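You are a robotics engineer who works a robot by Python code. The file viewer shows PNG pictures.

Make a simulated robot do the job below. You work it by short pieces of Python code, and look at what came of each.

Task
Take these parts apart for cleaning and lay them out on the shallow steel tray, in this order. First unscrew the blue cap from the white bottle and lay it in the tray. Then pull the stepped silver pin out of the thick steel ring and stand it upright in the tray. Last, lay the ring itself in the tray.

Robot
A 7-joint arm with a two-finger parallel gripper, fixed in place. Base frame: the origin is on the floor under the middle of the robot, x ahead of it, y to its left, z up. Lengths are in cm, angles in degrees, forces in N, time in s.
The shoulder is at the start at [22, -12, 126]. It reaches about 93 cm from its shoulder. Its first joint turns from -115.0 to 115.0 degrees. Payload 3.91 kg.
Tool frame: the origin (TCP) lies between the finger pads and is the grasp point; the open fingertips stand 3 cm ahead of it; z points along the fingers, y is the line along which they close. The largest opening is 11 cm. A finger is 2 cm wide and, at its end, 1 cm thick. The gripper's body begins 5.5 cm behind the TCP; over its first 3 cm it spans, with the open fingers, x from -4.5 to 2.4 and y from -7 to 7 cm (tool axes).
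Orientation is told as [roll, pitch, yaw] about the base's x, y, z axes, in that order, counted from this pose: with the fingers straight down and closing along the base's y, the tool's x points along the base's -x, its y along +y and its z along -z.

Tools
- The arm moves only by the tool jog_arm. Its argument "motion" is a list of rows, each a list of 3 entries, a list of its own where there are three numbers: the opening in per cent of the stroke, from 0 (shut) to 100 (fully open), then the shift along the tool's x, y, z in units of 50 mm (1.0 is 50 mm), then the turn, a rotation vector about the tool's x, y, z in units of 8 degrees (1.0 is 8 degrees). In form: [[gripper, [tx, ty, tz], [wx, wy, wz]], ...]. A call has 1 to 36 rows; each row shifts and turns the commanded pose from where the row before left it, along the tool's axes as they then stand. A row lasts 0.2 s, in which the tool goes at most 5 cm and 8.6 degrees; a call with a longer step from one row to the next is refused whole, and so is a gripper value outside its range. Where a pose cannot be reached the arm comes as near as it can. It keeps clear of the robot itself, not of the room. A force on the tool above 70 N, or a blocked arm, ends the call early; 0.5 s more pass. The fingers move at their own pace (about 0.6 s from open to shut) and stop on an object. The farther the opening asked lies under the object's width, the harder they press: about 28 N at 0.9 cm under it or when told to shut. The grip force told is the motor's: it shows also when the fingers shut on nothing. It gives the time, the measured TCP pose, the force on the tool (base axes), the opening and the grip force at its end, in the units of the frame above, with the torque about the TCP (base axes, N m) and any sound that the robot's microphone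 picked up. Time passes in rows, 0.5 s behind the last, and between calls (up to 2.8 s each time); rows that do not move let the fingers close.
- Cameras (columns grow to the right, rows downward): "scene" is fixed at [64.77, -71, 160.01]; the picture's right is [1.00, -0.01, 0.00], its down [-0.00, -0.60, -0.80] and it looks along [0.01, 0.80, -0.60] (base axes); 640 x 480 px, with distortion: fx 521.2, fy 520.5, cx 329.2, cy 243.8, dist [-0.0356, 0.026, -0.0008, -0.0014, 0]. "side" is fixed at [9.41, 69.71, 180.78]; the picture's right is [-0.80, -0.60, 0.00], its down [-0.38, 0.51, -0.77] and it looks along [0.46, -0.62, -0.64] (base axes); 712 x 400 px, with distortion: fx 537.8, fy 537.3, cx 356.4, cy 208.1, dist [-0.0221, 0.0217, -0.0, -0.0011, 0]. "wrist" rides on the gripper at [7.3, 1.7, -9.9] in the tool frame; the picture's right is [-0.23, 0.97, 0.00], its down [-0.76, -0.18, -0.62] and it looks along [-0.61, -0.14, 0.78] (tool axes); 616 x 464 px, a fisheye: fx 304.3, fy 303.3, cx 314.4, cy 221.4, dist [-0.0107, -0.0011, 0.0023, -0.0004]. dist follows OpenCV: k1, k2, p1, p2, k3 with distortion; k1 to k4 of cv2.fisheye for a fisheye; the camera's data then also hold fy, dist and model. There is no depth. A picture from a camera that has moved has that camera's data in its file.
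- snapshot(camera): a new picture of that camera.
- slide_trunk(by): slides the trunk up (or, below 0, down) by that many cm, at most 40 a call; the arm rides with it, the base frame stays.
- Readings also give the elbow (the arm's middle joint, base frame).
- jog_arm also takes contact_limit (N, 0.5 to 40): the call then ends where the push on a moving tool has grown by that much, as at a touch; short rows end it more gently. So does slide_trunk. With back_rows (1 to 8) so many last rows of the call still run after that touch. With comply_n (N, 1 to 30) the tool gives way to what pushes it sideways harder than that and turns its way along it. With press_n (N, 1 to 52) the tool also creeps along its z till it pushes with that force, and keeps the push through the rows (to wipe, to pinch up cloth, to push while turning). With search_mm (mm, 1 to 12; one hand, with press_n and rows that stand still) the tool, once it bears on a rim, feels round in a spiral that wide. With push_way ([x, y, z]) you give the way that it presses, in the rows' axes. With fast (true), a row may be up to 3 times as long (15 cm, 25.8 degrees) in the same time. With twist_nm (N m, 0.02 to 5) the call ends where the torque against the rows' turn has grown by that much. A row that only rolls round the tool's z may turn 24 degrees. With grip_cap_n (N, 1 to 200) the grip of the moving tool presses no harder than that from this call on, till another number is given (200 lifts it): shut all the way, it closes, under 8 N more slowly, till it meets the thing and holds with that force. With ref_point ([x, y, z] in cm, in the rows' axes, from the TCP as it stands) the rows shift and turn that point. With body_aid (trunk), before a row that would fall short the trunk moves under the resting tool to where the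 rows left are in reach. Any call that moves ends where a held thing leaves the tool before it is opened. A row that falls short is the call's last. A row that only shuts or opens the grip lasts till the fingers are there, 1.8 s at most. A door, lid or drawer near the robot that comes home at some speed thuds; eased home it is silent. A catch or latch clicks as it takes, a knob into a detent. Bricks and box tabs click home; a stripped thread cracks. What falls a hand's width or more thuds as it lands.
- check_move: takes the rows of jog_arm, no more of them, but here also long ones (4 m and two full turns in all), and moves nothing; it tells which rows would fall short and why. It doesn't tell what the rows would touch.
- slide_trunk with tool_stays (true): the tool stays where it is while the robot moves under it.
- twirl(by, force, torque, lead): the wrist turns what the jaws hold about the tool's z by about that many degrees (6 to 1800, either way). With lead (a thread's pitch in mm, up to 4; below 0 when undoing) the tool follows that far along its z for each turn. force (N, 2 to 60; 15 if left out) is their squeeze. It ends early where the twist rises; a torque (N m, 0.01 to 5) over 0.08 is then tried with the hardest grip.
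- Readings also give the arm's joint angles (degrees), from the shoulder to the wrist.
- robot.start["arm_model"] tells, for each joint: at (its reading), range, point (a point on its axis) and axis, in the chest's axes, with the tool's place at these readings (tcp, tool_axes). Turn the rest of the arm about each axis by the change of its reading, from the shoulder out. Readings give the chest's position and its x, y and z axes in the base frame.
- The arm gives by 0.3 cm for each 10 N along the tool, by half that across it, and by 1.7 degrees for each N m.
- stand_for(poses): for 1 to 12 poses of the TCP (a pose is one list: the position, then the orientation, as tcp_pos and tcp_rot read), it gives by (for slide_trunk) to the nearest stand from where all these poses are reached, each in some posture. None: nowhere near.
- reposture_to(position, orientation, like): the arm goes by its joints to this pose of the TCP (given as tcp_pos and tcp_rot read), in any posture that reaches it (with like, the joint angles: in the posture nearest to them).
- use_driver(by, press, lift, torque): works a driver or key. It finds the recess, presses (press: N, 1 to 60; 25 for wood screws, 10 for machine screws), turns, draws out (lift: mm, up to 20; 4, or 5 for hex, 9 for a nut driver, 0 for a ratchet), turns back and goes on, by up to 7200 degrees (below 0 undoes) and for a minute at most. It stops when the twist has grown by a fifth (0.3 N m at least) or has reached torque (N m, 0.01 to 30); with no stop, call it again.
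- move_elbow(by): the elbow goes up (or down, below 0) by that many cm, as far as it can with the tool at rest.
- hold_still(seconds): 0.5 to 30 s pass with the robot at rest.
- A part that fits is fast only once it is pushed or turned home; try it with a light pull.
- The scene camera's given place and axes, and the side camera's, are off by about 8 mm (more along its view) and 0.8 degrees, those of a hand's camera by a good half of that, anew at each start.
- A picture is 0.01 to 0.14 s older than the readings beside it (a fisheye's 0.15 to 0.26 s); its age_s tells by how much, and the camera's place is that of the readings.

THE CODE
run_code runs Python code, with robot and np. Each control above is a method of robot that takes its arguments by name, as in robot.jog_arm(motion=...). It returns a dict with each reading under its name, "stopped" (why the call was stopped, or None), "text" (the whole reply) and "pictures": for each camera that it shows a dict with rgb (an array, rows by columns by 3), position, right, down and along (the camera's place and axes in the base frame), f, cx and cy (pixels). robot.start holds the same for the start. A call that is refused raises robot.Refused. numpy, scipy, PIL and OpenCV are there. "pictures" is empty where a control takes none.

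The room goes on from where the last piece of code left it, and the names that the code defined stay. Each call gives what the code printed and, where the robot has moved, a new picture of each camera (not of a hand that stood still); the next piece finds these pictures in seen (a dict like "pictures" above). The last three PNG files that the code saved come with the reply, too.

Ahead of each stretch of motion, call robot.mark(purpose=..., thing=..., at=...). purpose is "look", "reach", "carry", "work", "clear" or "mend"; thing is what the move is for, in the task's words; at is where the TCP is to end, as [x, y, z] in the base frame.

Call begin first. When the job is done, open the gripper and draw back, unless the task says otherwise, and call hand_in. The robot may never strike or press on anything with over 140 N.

Request:
begin()

```text
The code runs in /workdir/runs/start0.
time: 0.0
tcp_pos: [46.61, -30.4, 127.54]
tcp_rot: [0.0, 0.0, 0.0]
wrist_force: [0.4, 0.0, 0.0]
moment: [0.02, 0.0, -0.01]
grip_width: 10.99
grip_force: 0.1
joint angles: [33.2, -4.6, -3.4, 129.6, -0.3, 55.0, -36.4]
elbow: [22.79, -12.82, 164.35]
trunk travel left (down, up): [-83.5, 15.5]
chest position: [22.09, -0.12, 125.98]
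chest axes: [[1.0, 0.0, -0.0006], [0.0, 1.0, 0.0007], [0.0006, -0.0007, 1.0]]
at 0 s; pictures: scene, wrist, side
```

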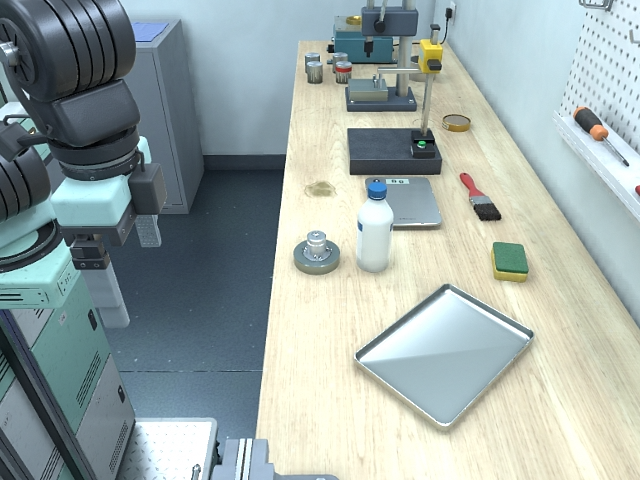

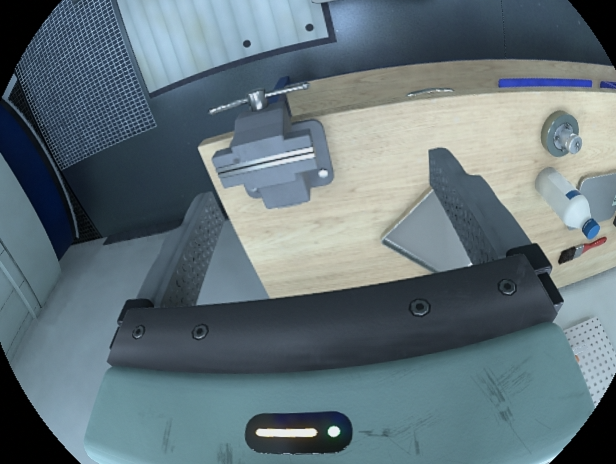

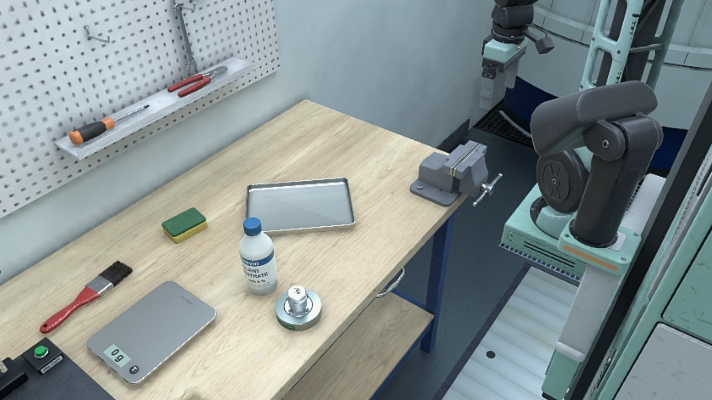

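```python
import cv2, json
from PIL import Image
S=robot.start
print({k:(v if k not in('pictures',) else None) for k,v in S.items()})
for n,p in S['pictures'].items():
    print(n,{k:(v if k!='rgb' else v.shape) for k,v in p.items()})
def crop(p,box,s,name):
    im=Image.fromarray(np.asarray(p['rgb']).astype(np.uint8)).crop(box)
    im=im.resize((int(im.width*s),int(im.height*s)),Image.BICUBIC); im.save(name)
P=S['pictures']
crop(P['scene'],(280,160,440,290),7,'a.png')
crop(P['side'],(220,200,340,340),7,'b.png')
crop(P['side'],(400,120,520,220),8,'c.png')
```

```text
{'stopped': None, 'text': 'time: 0.0\ntcp_pos: [46.61, -30.4, 127.54]\ntcp_rot: [0.0, 0.0, 0.0]\nwrist_force: [0.4, 0.0, 0.0]\nmoment: [0.02, 0.0, -0.01]\ngrip_width: 10.99\ngrip_force: 0.1\njoint angles: [33.2, -4.6, -3.4, 129.6, -0.3, 55.0, -36.4]\nelbow: [22.79, -12.82, 164.35]\ntrunk travel left (down, up): [-83.5, 15.5]\nchest position: [22.09, -0.12, 125.98]\nchest axes: [[1.0, 0.0, -0.0006], [0.0, 1.0, 0.0007], [0.0006, -0.0007, 1.0]]', 'time': 0.0, 'tcp_pos': [46.61, -30.4, 127.54], 'tcp_rot': [0.0, 0.0, 0.0], 'wrist_force': [0.4, 0.0, 0.0], 'moment': [0.02, 0.0, -0.01], 'grip_width': 10.99, 'grip_force': 0.1, 'joint angles': [33.2, -4.6, -3.4, 129.6, -0.3, 55.0, -36.4], 'elbow': [22.79, -12.82, 164.35], 'trunk travel left (down, up)': [-83.5, 15.5], 'chest position': [22.09, -0.12, 125.98], 'chest axes': [[1.0, 0.0, -0.0006], [0.0, 1.0, 0.0007], [0.0006, -0.0007, 1.0]], 'pictures': None, 'arm_model': {'at': [33.23, -4.62, -3.37, 129.65, -0.33, 54.96, -36.39], 'range': [[-112.0, 112.0], [-18.0, 155.0], [-147.0, 147.0], [2.0, 147.0], [-164.0, 164.0], [-115.0, 115.0], [-172.0, 172.0]], 'point': [[-0.07, -11.92, -9.96], [-0.08, -11.92, 0.04], [-0.85, -11.4, 11.45], [0.37, -12.47, 38.39], [9.26, -19.04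, 35.29], [24.43, -30.23, 22.1], [24.43, -30.23, 15.1]], 'axis': [[0.0006, -0.0007, -1.0], [0.5479, 0.8365, -0.0002], [-0.068, 0.0448, 0.9967], [0.596, 0.803, 0.0046], [0.6595, -0.4862, -0.5733], [0.5933, 0.805, -0.0002], [0.0006, -0.0007, -1.0]], 'slides': [False, False, False, False, False, False, False], 'tcp': [24.44, -30.24, 1.6], 'tool_axes': [[-1.0, 0.0, -0.0006], [0.0, 1.0, -0.0007], [0.0006, -0.0007, -1.0]]}}
scene {'position': array([ 64.77, -71.  , 160.01]), 'right': array([ 1.    , -0.0066,  0.    ]), 'down': array([-0.004, -0.604, -0.797]), 'along': array([ 0.0052,  0.797 , -0.604 ]), 'f': 521.2, 'cx': 329.2, 'cy': 243.8, 'fy': 520.5, 'dist': array([-0.0356,  0.026 , -0.0008, -0.0014,  0.    ]), 'model': 'radial', 'age_s': 0.042, 'rgb': (480, 640, 3)}
wrist {'position': array([ 39.24, -28.76, 137.24]), 'right': array([0.2271, 0.9738, 0.001 ]), 'down': array([ 0.7616, -0.1782,  0.623 ]), 'along': array([ 0.6069, -0.1407, -0.7822]), 'f': 304.3, 'cx': 314.4, 'cy': 221.4, 'fy': 303.3, 'dist': array([-0.0107, -0.0011,  0.0023, -0.0004]), 'model': 'fisheye', 'age_s': 0.183, 'rgb': (464, 616, 3)}
side {'position': array([  9.41,  69.71, 180.78]), 'right': array([-0.8019, -0.5975,  0.    ]), 'down': array([-0.3827,  0.5137, -0.7679]), 'along': array([ 0.4588, -0.6158, -0.6405]), 'f': 537.8, 'cx': 356.4, 'cy': 208.1, 'fy': 537.3, 'dist': array([-0.0221,  0.0217, -0.    , -0.0011,  0.    ]), 'model': 'radial', 'age_s': 0.032, 'rgb': (400, 712, 3)}
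at 0 s; pictures: a.png, b.png, c.png
```

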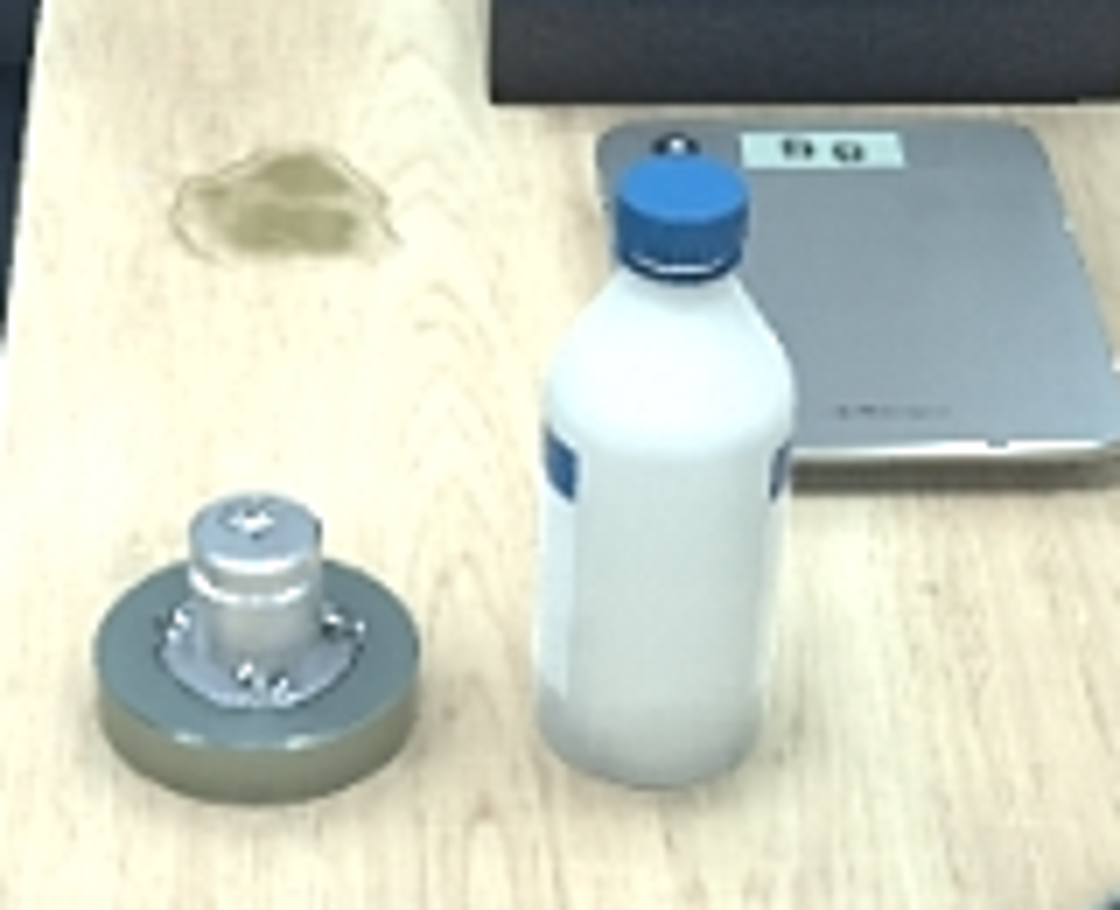

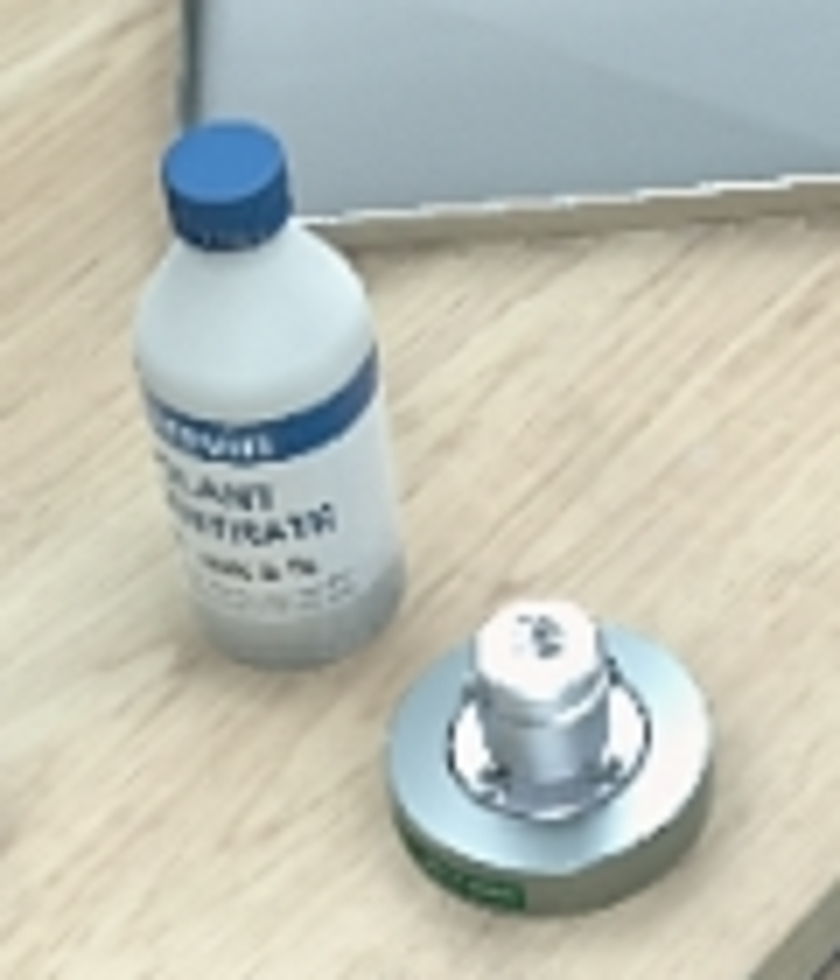

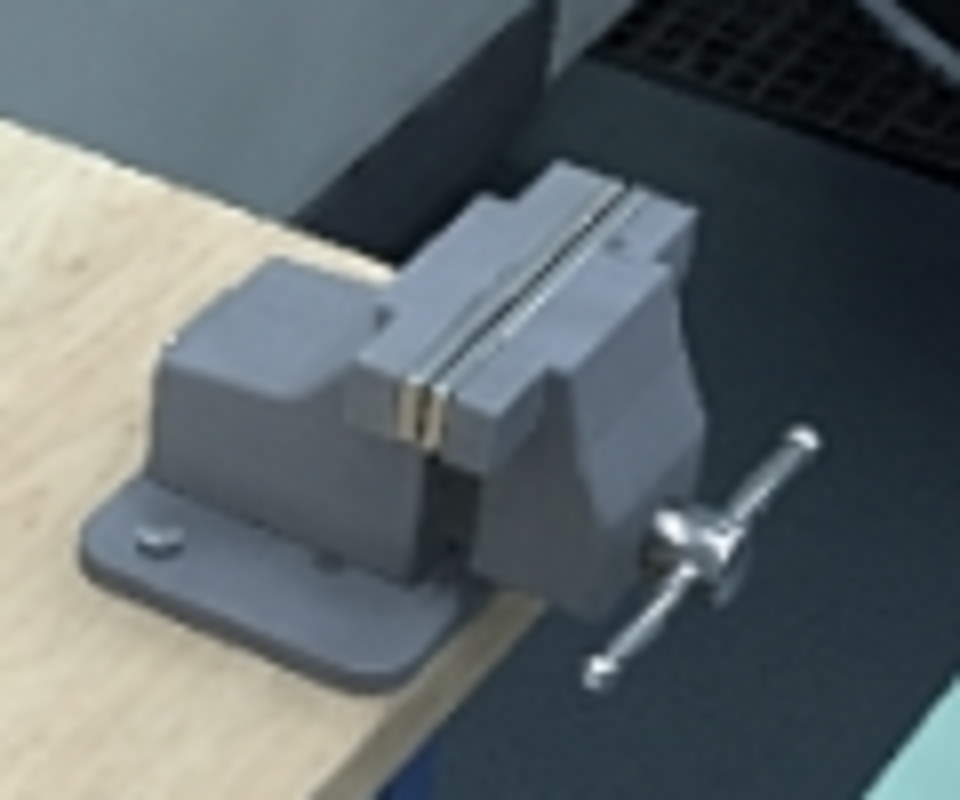

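```python
from scipy.spatial.transform import Rotation as Rot
from scipy.optimize import least_squares
def K(p): return np.array([[p['f'],0,p['cx']],[0,p['fy'],p['cy']],[0,0,1.]])
def Rc(p):
    M=np.array([p['right'],p['down'],p['along']],float); u,s,vt=np.linalg.svd(M); return u@vt
def ray(p,uv):
    pt=np.array([[uv]],float)
    if p['model']=='fisheye': x=cv2.fisheye.undistortPoints(pt,K(p),np.array(p['dist'],float))
    else: x=cv2.undistortPoints(pt,K(p),np.array(p['dist'],float))
    d=Rc(p).T@np.array([x[0,0,0],x[0,0,1],1.]); return np.array(p['position'],float),d/np.linalg.norm(d)
def proj(p,X):
    X=np.atleast_2d(np.array(X,float)); Xc=(X-np.array(p['position']))@Rc(p).T
    if p['model']=='fisheye':
        r=np.hypot(Xc[:,0],Xc[:,1]); th=np.arctan2(r,Xc[:,2]); k=p['dist']
        td=th*(1+k[0]*th**2+k[1]*th**4+k[2]*th**6+k[3]*th**8)
        return np.c_[p['f']*td*Xc[:,0]/r+p['cx'],p['fy']*td*Xc[:,1]/r+p['cy']]
    return cv2.projectPoints(Xc,np.zeros(3),np.zeros(3),K(p),np.array(p['dist'],float))[0][:,0]
def tri(obs):
    A=np.zeros((3,3));b=np.zeros(3);rs=[ray(p,uv) for p,uv in obs]
    for o,d in rs:
        M=np.eye(3)-np.outer(d,d);A+=M;b+=M@o
    X=np.linalg.solve(A,b)
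    return X.round(2),[round(float(np.linalg.norm(np.cross(X-o,d))),2) for o,d in rs]
def onz(p,uv,z):
    o,d=ray(p,uv); return (o+d*(z-o[2])/d[2]).round(2)
def up(box,s,x,y): return (box[0]+(x+.5)/s-.5,box[1]+(y+.5)/s-.5)
sc,sd,wr=P['scene'],P['side'],P['wrist']
print('cap top',tri([(sc,up((280,160),7,682,187)),(sd,up((220,200),7,225,163))]))
print('pin top',tri([(sc,up((280,160),7,256,527)),(sd,up((220,200),7,537,645))]))
print('ring top',tri([(sc,up((280,160),7,258,650)),(sd,up((220,200),7,551,745))]))
crop(sc,(340,270,550,440),5,'a.png')
crop(sd,(230,165,370,245),8,'b.png')
crop(wr,(496,90,616,250),7,'c.png')
```

```text
cap top (array([ 75.08,  16.49, 108.11]), [0.55, 0.55])
pin top (array([63.23, 17.28, 95.89]), [0.7, 0.7])
ring top (array([63.21, 17.18, 91.27]), [0.68, 0.68])
at 0 s; pictures: a.png, b.png, c.png
```

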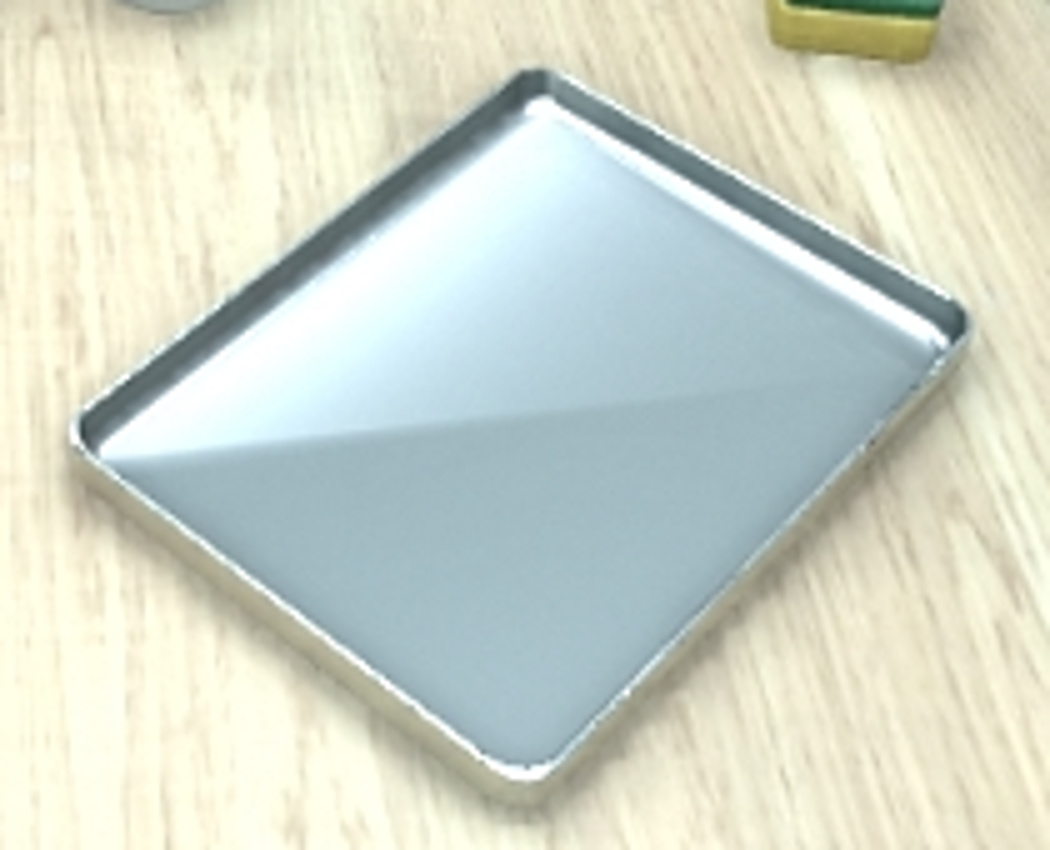

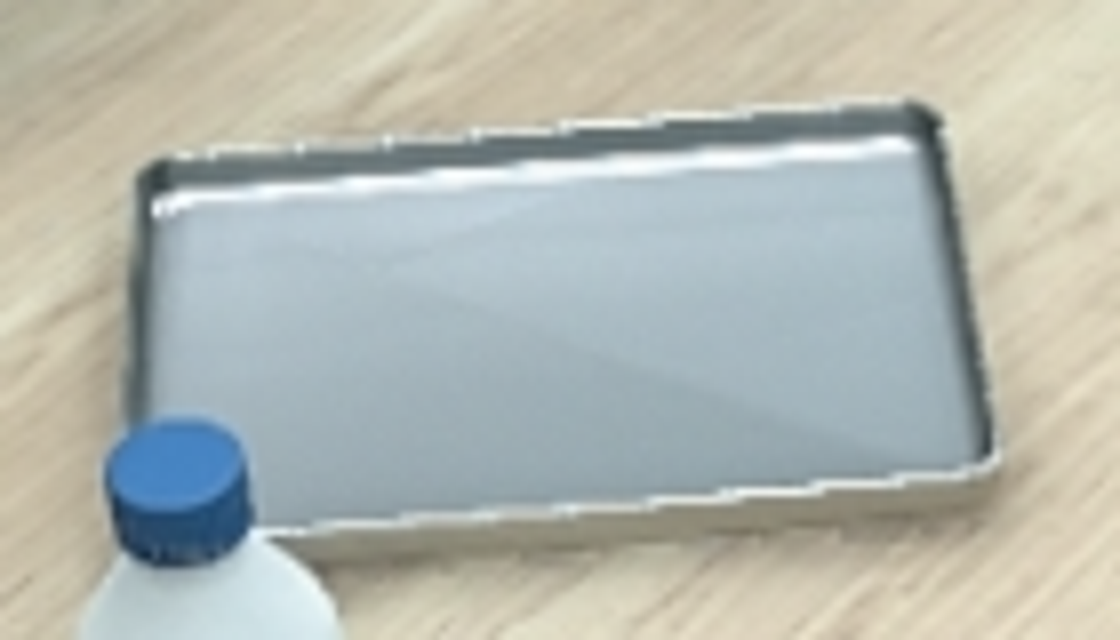

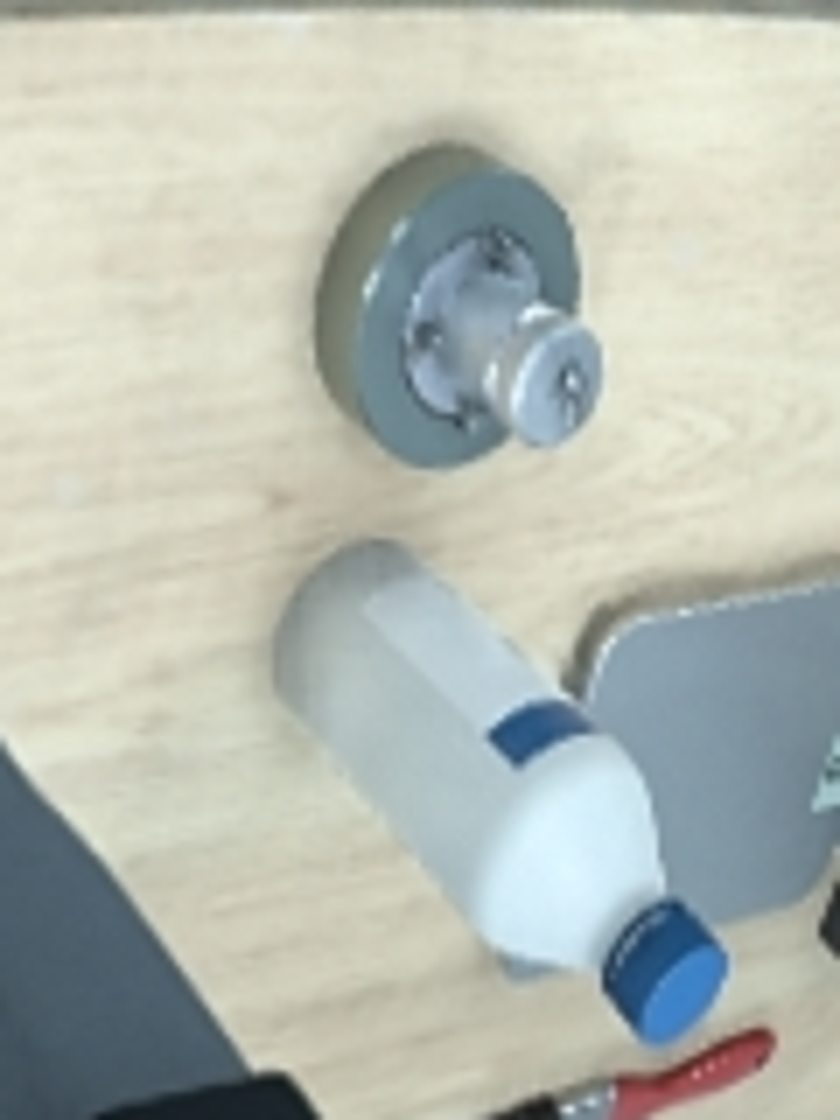

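```python
A=lambda x,y:up((280,160),7,x,y); B=lambda x,y:up((220,200),7,x,y); C=lambda x,y:up((496,90),7,x,y)
A2=lambda x,y:up((340,270),5,x,y); B2=lambda x,y:up((230,165),8,x,y)
feat={'cap':[(sc,A(682,187)),(sd,B(225,163)),(wr,C(684,992))],
'pin':[(sc,A(256,527)),(sd,B(537,645)),(wr,C(558,384))],
'ring':[(sc,A(258,650)),(sd,B(551,745)),(wr,C(468,319))],
't_left':[(sc,A2(72,432)),(sd,B2(995,465))],
't_near':[(sc,A2(525,778)),(sd,B2(932,105))],
't_right':[(sc,A2(972,320)),(sd,B2(145,163))],
}
for k,o in feat.items(): print(k,tri(o), [tri([o[i],o[2]]) for i in (0,1)] if len(o)>2 else '')
print('tfar',onz(sc,A2(535,67),91))
print('cap d',np.linalg.norm(onz(sc,A(616,190),108)-onz(sc,A(749,190),108)))
print('bottle d',np.linalg.norm(onz(sc,A(537,710),90)-onz(sc,A(762,715),90)))
print('pin d',np.linalg.norm(onz(sc,A(190,530),96)-onz(sc,A(322,530),96)))
print('pin base d',np.linalg.norm(onz(sc,A(157,650),91.3)-onz(sc,A(360,650),91.3)))
print('ring d',np.linalg.norm(onz(sc,A(93,655),91.3)-onz(sc,A(421,655),91.3)))
for z in (88,88.5,89,89.5,90): print(z,onz(sc,A(258,803),z),onz(sc,A(648,788),z))
print(onz(sc,A(258,752),91.3))
```

```text
cap (array([ 75.45,  16.05, 108.03]), [0.84, 0.5, 0.63]) [(array([ 74.34,  13.74, 109.33]), [0.03, 0.03]), (array([ 76.23,  16.08, 107.72]), [0.06, 0.06])]
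pin (array([63.64, 16.94, 95.86]), [1.03, 0.53, 0.71]) [(array([62.74, 13.83, 98.23]), [0.19, 0.19]), (array([64.41, 17.05, 95.49]), [0.12, 0.12])]
ring (array([63.64, 16.91, 91.35]), [1.05, 0.47, 0.79]) [(array([62.8 , 13.8 , 93.96]), [0.37, 0.37]), (array([64.37, 17.05, 91.06]), [0.24, 0.24])]
t_left (array([ 69.98, -11.51,  91.13]), [0.64, 0.64]) 
t_near (array([ 83.05, -25.22,  91.21]), [0.63, 0.63]) 
t_right (array([102.67,  -6.48,  91.05]), [0.64, 0.64]) 
tfar [88.76  6.91 91.  ]
cap d 3.6800543474247696
bottle d 6.846144900599172
pin d 3.920114794237538
pin base d 6.190129239361652
ring d 9.990180178555342
88 [62.61 13.3  88.  ] [74.5  13.92 88.  ]
88.5 [62.63 12.72 88.5 ] [74.43 13.33 88.5 ]
89 [62.64 12.13 89.  ] [74.36 12.74 89.  ]
89.5 [62.66 11.55 89.5 ] [74.3  12.15 89.5 ]
90 [62.67 10.96 90.  ] [74.23 11.56 90.  ]
[62.68 11.75 91.3 ]
at 0 s; pictures: none, as the robot has not moved
```

```python
R0=np.diag([-1.,1,-1])
def Rt(rpy): return Rot.from_euler('xyz',rpy,degrees=True).as_matrix()@R0
last=S; LOG=[]
def st(): return np.array(last['tcp_pos'],float),Rt(last['tcp_rot'])
def rows_from(poses,grips,p=None,R=None):
    if p is None: p,R=st()
    out=[]
    for (q,Q),g in zip(poses,grips):
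        out.append([float(g),(R.T@(q-p)/5).tolist(),(Rot.from_matrix(R.T@Q).as_rotvec(degrees=True)/8).tolist()]); p,R=q,Q
    return out
def path(tp,rpy,g0,g1=None,via=(),vmax=4.2,wmax=7.5,nmin=3):
    p,R=st(); tp=np.array(tp,float); Q=Rt(rpy); g1=g0 if g1 is None else g1
    cp=[p]+[np.array(v,float) for v in via]+[tp]
    t=np.linspace(0,1,400)[:,None]; c=[x[None]+0*t for x in cp]
    while len(c)>1: c=[a*(1-t)+b*t for a,b in zip(c,c[1:])]
    c=c[0]; L=np.r_[0,np.cumsum(np.linalg.norm(np.diff(c,axis=0),axis=1))]
    rv=Rot.from_matrix(Q@R.T).as_rotvec()
    n=int(max(nmin,np.ceil(L[-1]*1.34/vmax),np.ceil(np.degrees(np.linalg.norm(rv))*1.34/wmax)))
    u=(np.arange(n)+.5)/n; v=np.minimum(1,np.minimum(u,1-u)/.25); s=np.cumsum(v)/v.sum()
    poses=[(np.array([np.interp(x*L[-1],L,c[:,k]) for k in range(3)]),Rot.from_rotvec(rv*x).as_matrix()@R) for x in s]
    return rows_from(poses,[g0+(g1-g0)*min(1,x*1.3) for x in s])
def show(r):
    global last
    last=r; LOG.append(r); print(r['text']); print('stopped:',r['stopped']); return r
def jog(rows,**k): return show(robot.jog_arm(motion=rows,**k))
rows=path([75.5,16.3,117],[0,0,-90],100,62,via=[[72,10,126]])
print(len(rows)); print(robot.check_move(motion=rows)['text'])
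print(robot.stand_for(poses=[[75.5,16.3,109,0,0,-90],[63.7,17,92.5,0,0,0],[86,-9,92.5,0,0,0],[90,-2,92.5,0,0,0]])['text'])
```

```text
19
every row is in reach
by: None
at 0 s; pictures: scene, wrist, side
```

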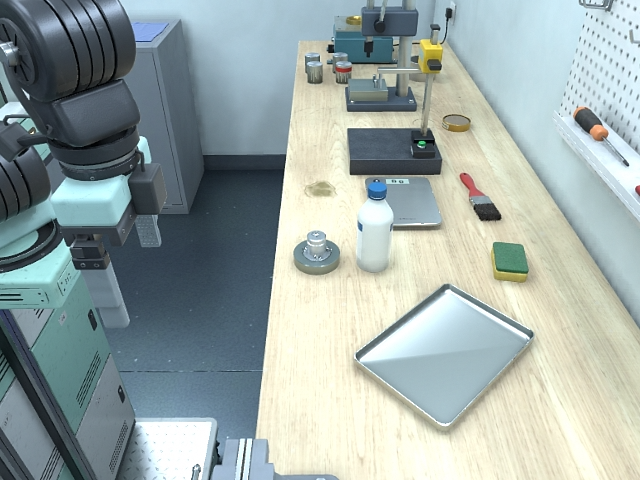

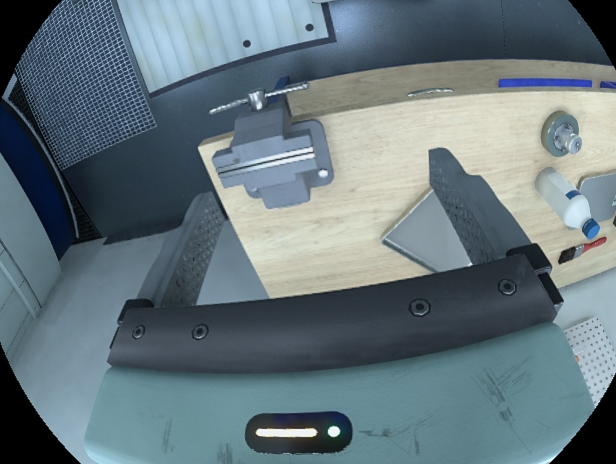

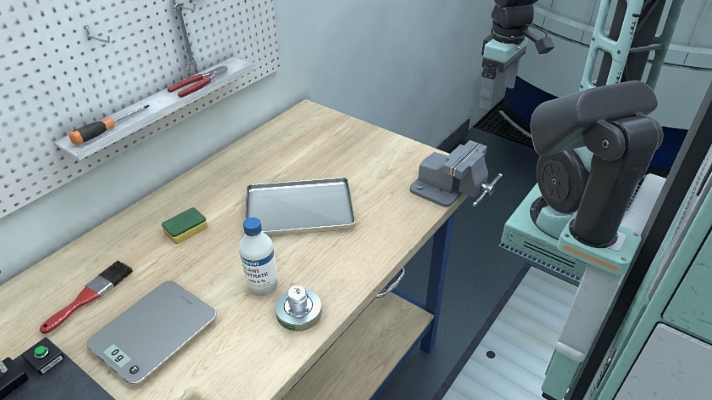

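```python
for q in [[75.5,16.3,109,0,0,-90],[63.7,17,92.5,0,0,0],[86,-9,92.5,0,0,0],[90,-2,92.5,0,0,0],[88,-2,92.5,0,0,0],[87,-2,92.5,0,0,0],[83.5,-17,92.5,0,0,0],[78,-11,92.5,0,0,0],[88,-10,92.5,0,0,0],[90,-10,92.5,0,0,0]]:
    print(q,robot.stand_for(poses=[q])['text'])
```

```text
[75.5, 16.3, 109, 0, 0, -90] by: 0.0
[63.7, 17, 92.5, 0, 0, 0] by: 0.0
[86, -9, 92.5, 0, 0, 0] by: -10.0
[90, -2, 92.5, 0, 0, 0] by: None
[88, -2, 92.5, 0, 0, 0] by: -10.0
[87, -2, 92.5, 0, 0, 0] by: -10.0
[83.5, -17, 92.5, 0, 0, 0] by: -10.0
[78, -11, 92.5, 0, 0, 0] by: 0.0
[88, -10, 92.5, 0, 0, 0] by: -10.0
[90, -10, 92.5, 0, 0, 0] by: -10.0
at 0 s; pictures: scene, wrist, side
```

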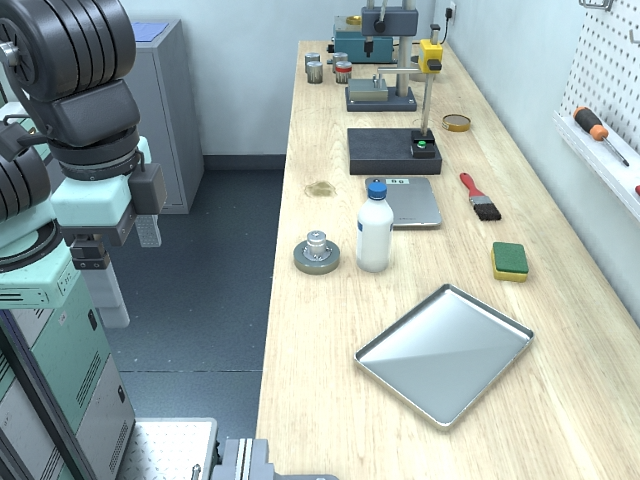

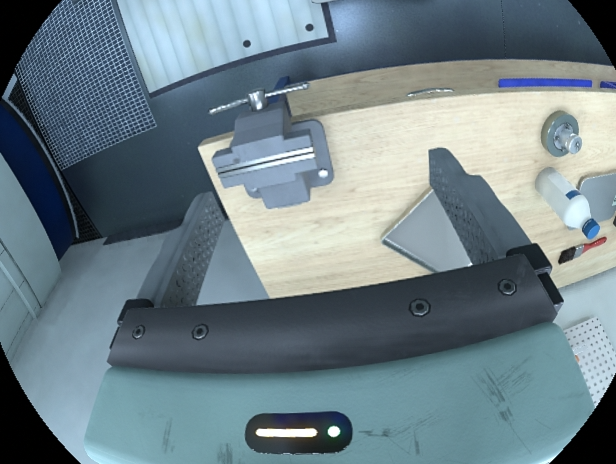

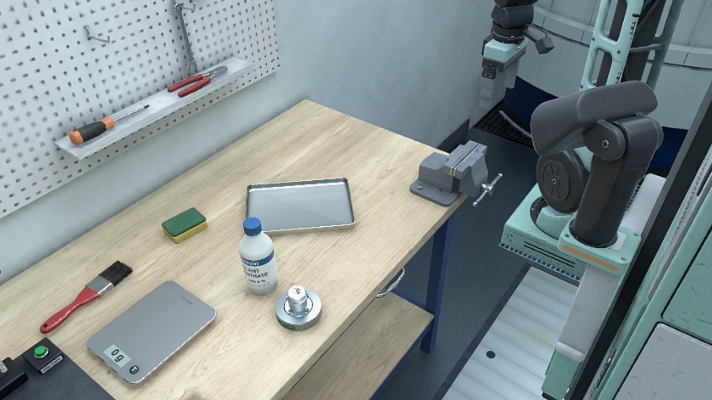

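```python
for q in [[86,-9,92.5],[88,-1,92.5],[87,-1,92.5],[85,-17,92.5],[84,-18,92.5],[90,-10,92.5],[92,-9,92.5],[87,-1,100]]:
    rr=rows_from([(np.array([75.5,16.3,117]),Rt([0,0,0])),(np.array(q,float),Rt([0,0,0]))],[50,50])
    print(q,robot.check_move(motion=rr)['text'])
print(robot.stand_for(poses=[[75.5,16.3,109,0,0,-90],[75.5,16.3,117,0,0,-90],[63.7,17,92.5,0,0,0],[86,-9,92.5,0,0,0],[87,-1,92.5,0,0,0]])['text'])
```

```text
[86, -9, 92.5] every row is in reach
[88, -1, 92.5] every row is in reach
[87, -1, 92.5] every row is in reach
[85, -17, 92.5] every row is in reach
[84, -18, 92.5] every row is in reach
[90, -10, 92.5] every row is in reach
[92, -9, 92.5] every row is in reach
[87, -1, 100] every row is in reach
by: 0.0
at 0 s; pictures: scene, wrist, side
```

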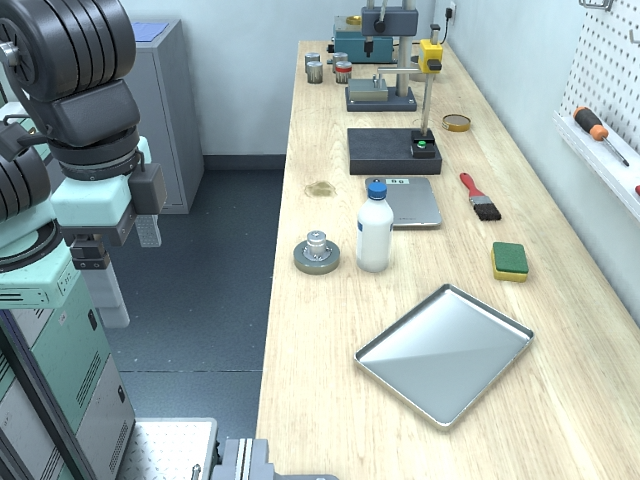

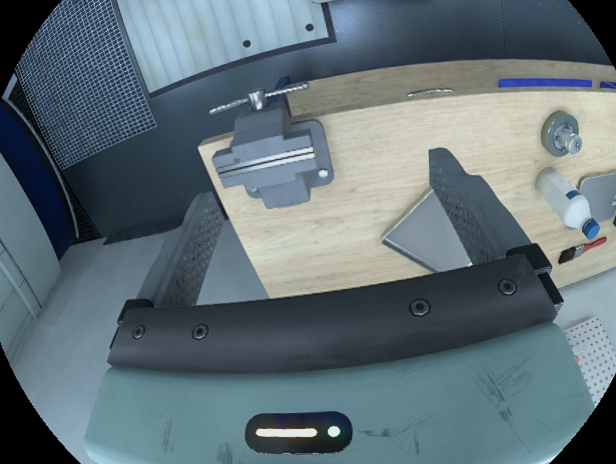

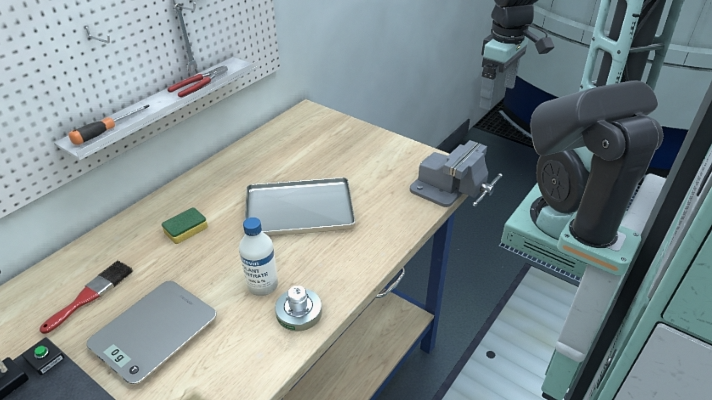

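```python
robot.mark(purpose='reach',thing='blue cap',at=[75.5,16.3,117])
r=jog(rows)
```

```text
time: 4.8
tcp_pos: [75.56, 16.25, 117.01]
tcp_rot: [-0.1, -0.2, -90.1]
wrist_force: [-0.6, -0.3, -1.1]
moment: [0.01, 0.03, 0.04]
grip_width: 6.68
grip_force: 0.0
joint angles: [-21.5, 44.1, 11.0, 75.9, -8.8, 60.9, 123.8]
elbow: [48.99, -0.74, 150.83]
joints allow a turn about the tool's z of: [80.0, -330.0]
trunk travel left (down, up): [-83.5, 15.5]
chest position: [22.04, -0.07, 126.09]
chest axes: [[1.0, 0.0, -0.0011], [0.0, 1.0, 0.0001], [0.0011, -0.0001, 1.0]]
stopped: None
at 5 s; pictures: scene, wrist, side
```

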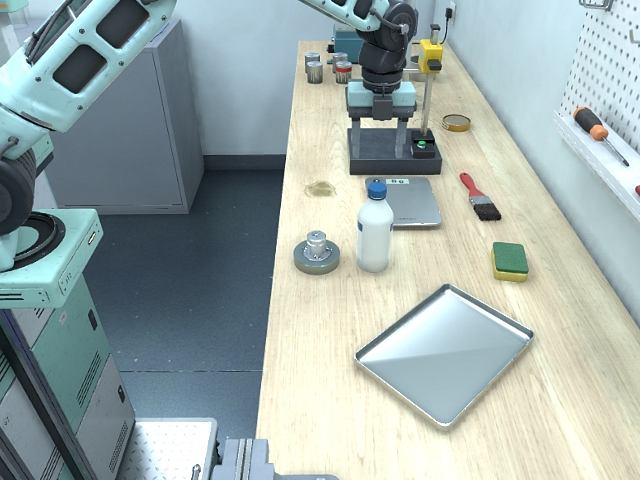

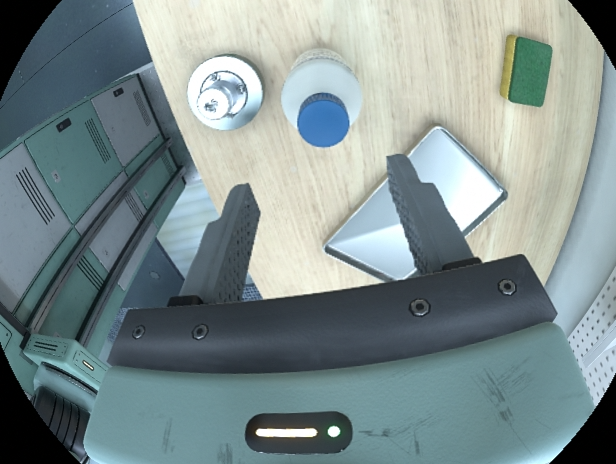

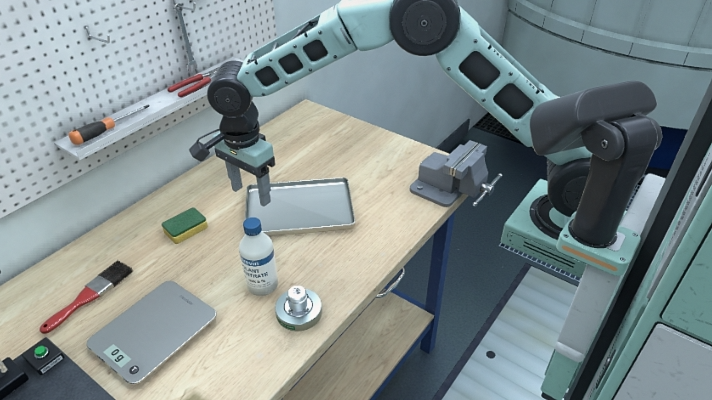

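```python
def avg(cam,n=4):
    ps=[robot.snapshot(camera=cam)['pictures'][cam] for i in range(n)]
    p=dict(ps[-1]); p['rgb']=np.mean([q['rgb'] for q in ps],axis=0).round().astype(np.uint8); return p
def grab(n=4):
    d={c:avg(c,n) for c in ('scene','side','wrist')}; d['pose']=st(); d['w']=last['grip_width']; return d
V1=grab()
crop(V1['wrist'],(170,35,380,165),6,'a.png')
crop(V1['wrist'],(200,130,460,280),5,'b.png')
crop(wr,(170,130,500,280),4,'c.png')
```

```text
at 5 s; pictures: a.png, b.png, c.png
```

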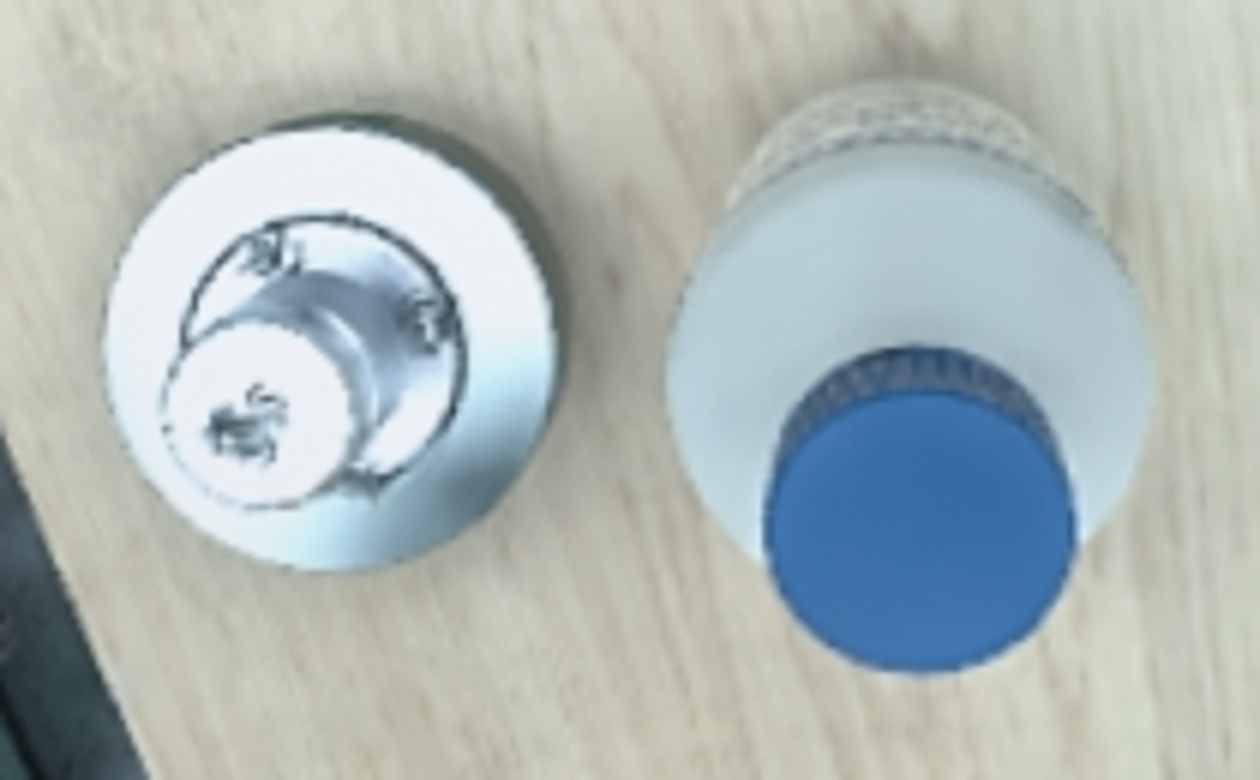

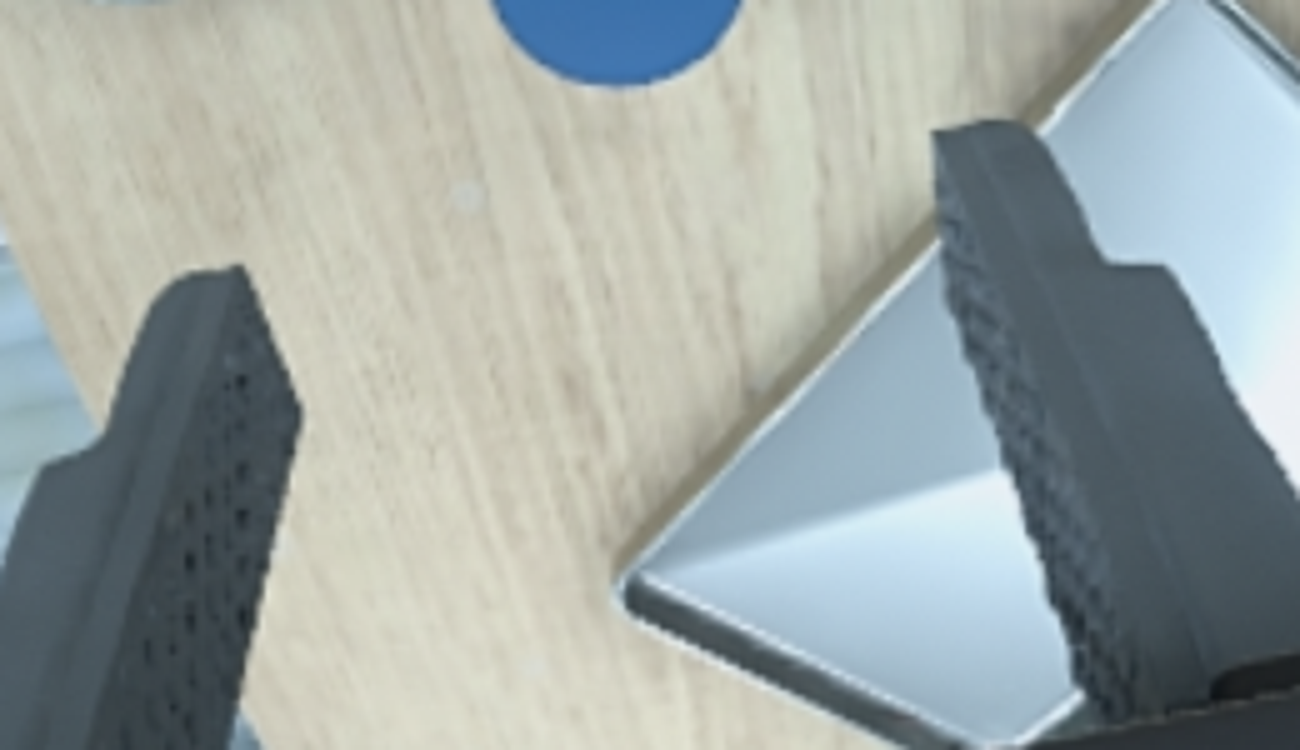

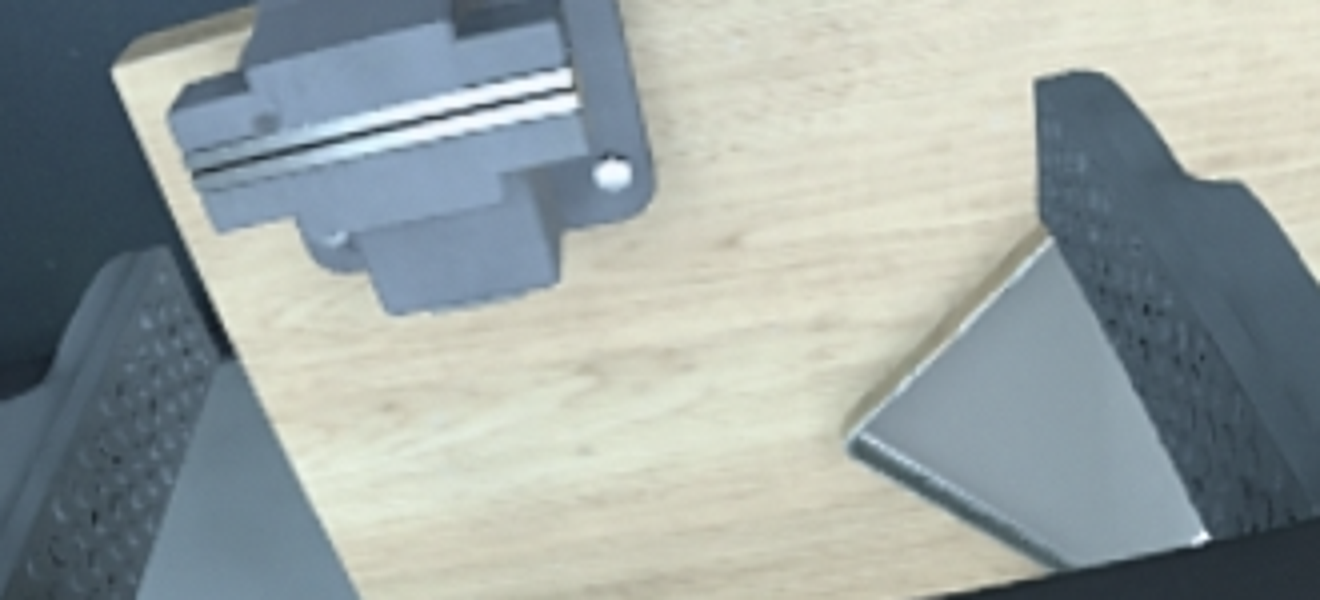

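```python
crop(V1['scene'],(335,110,425,210),10,'a.png')
crop(V1['side'],(210,150,300,250),10,'b.png')
crop(V1['wrist'],(310,20,570,290),4,'c.png')
```

```text
at 5 s; pictures: a.png, b.png, c.png
```

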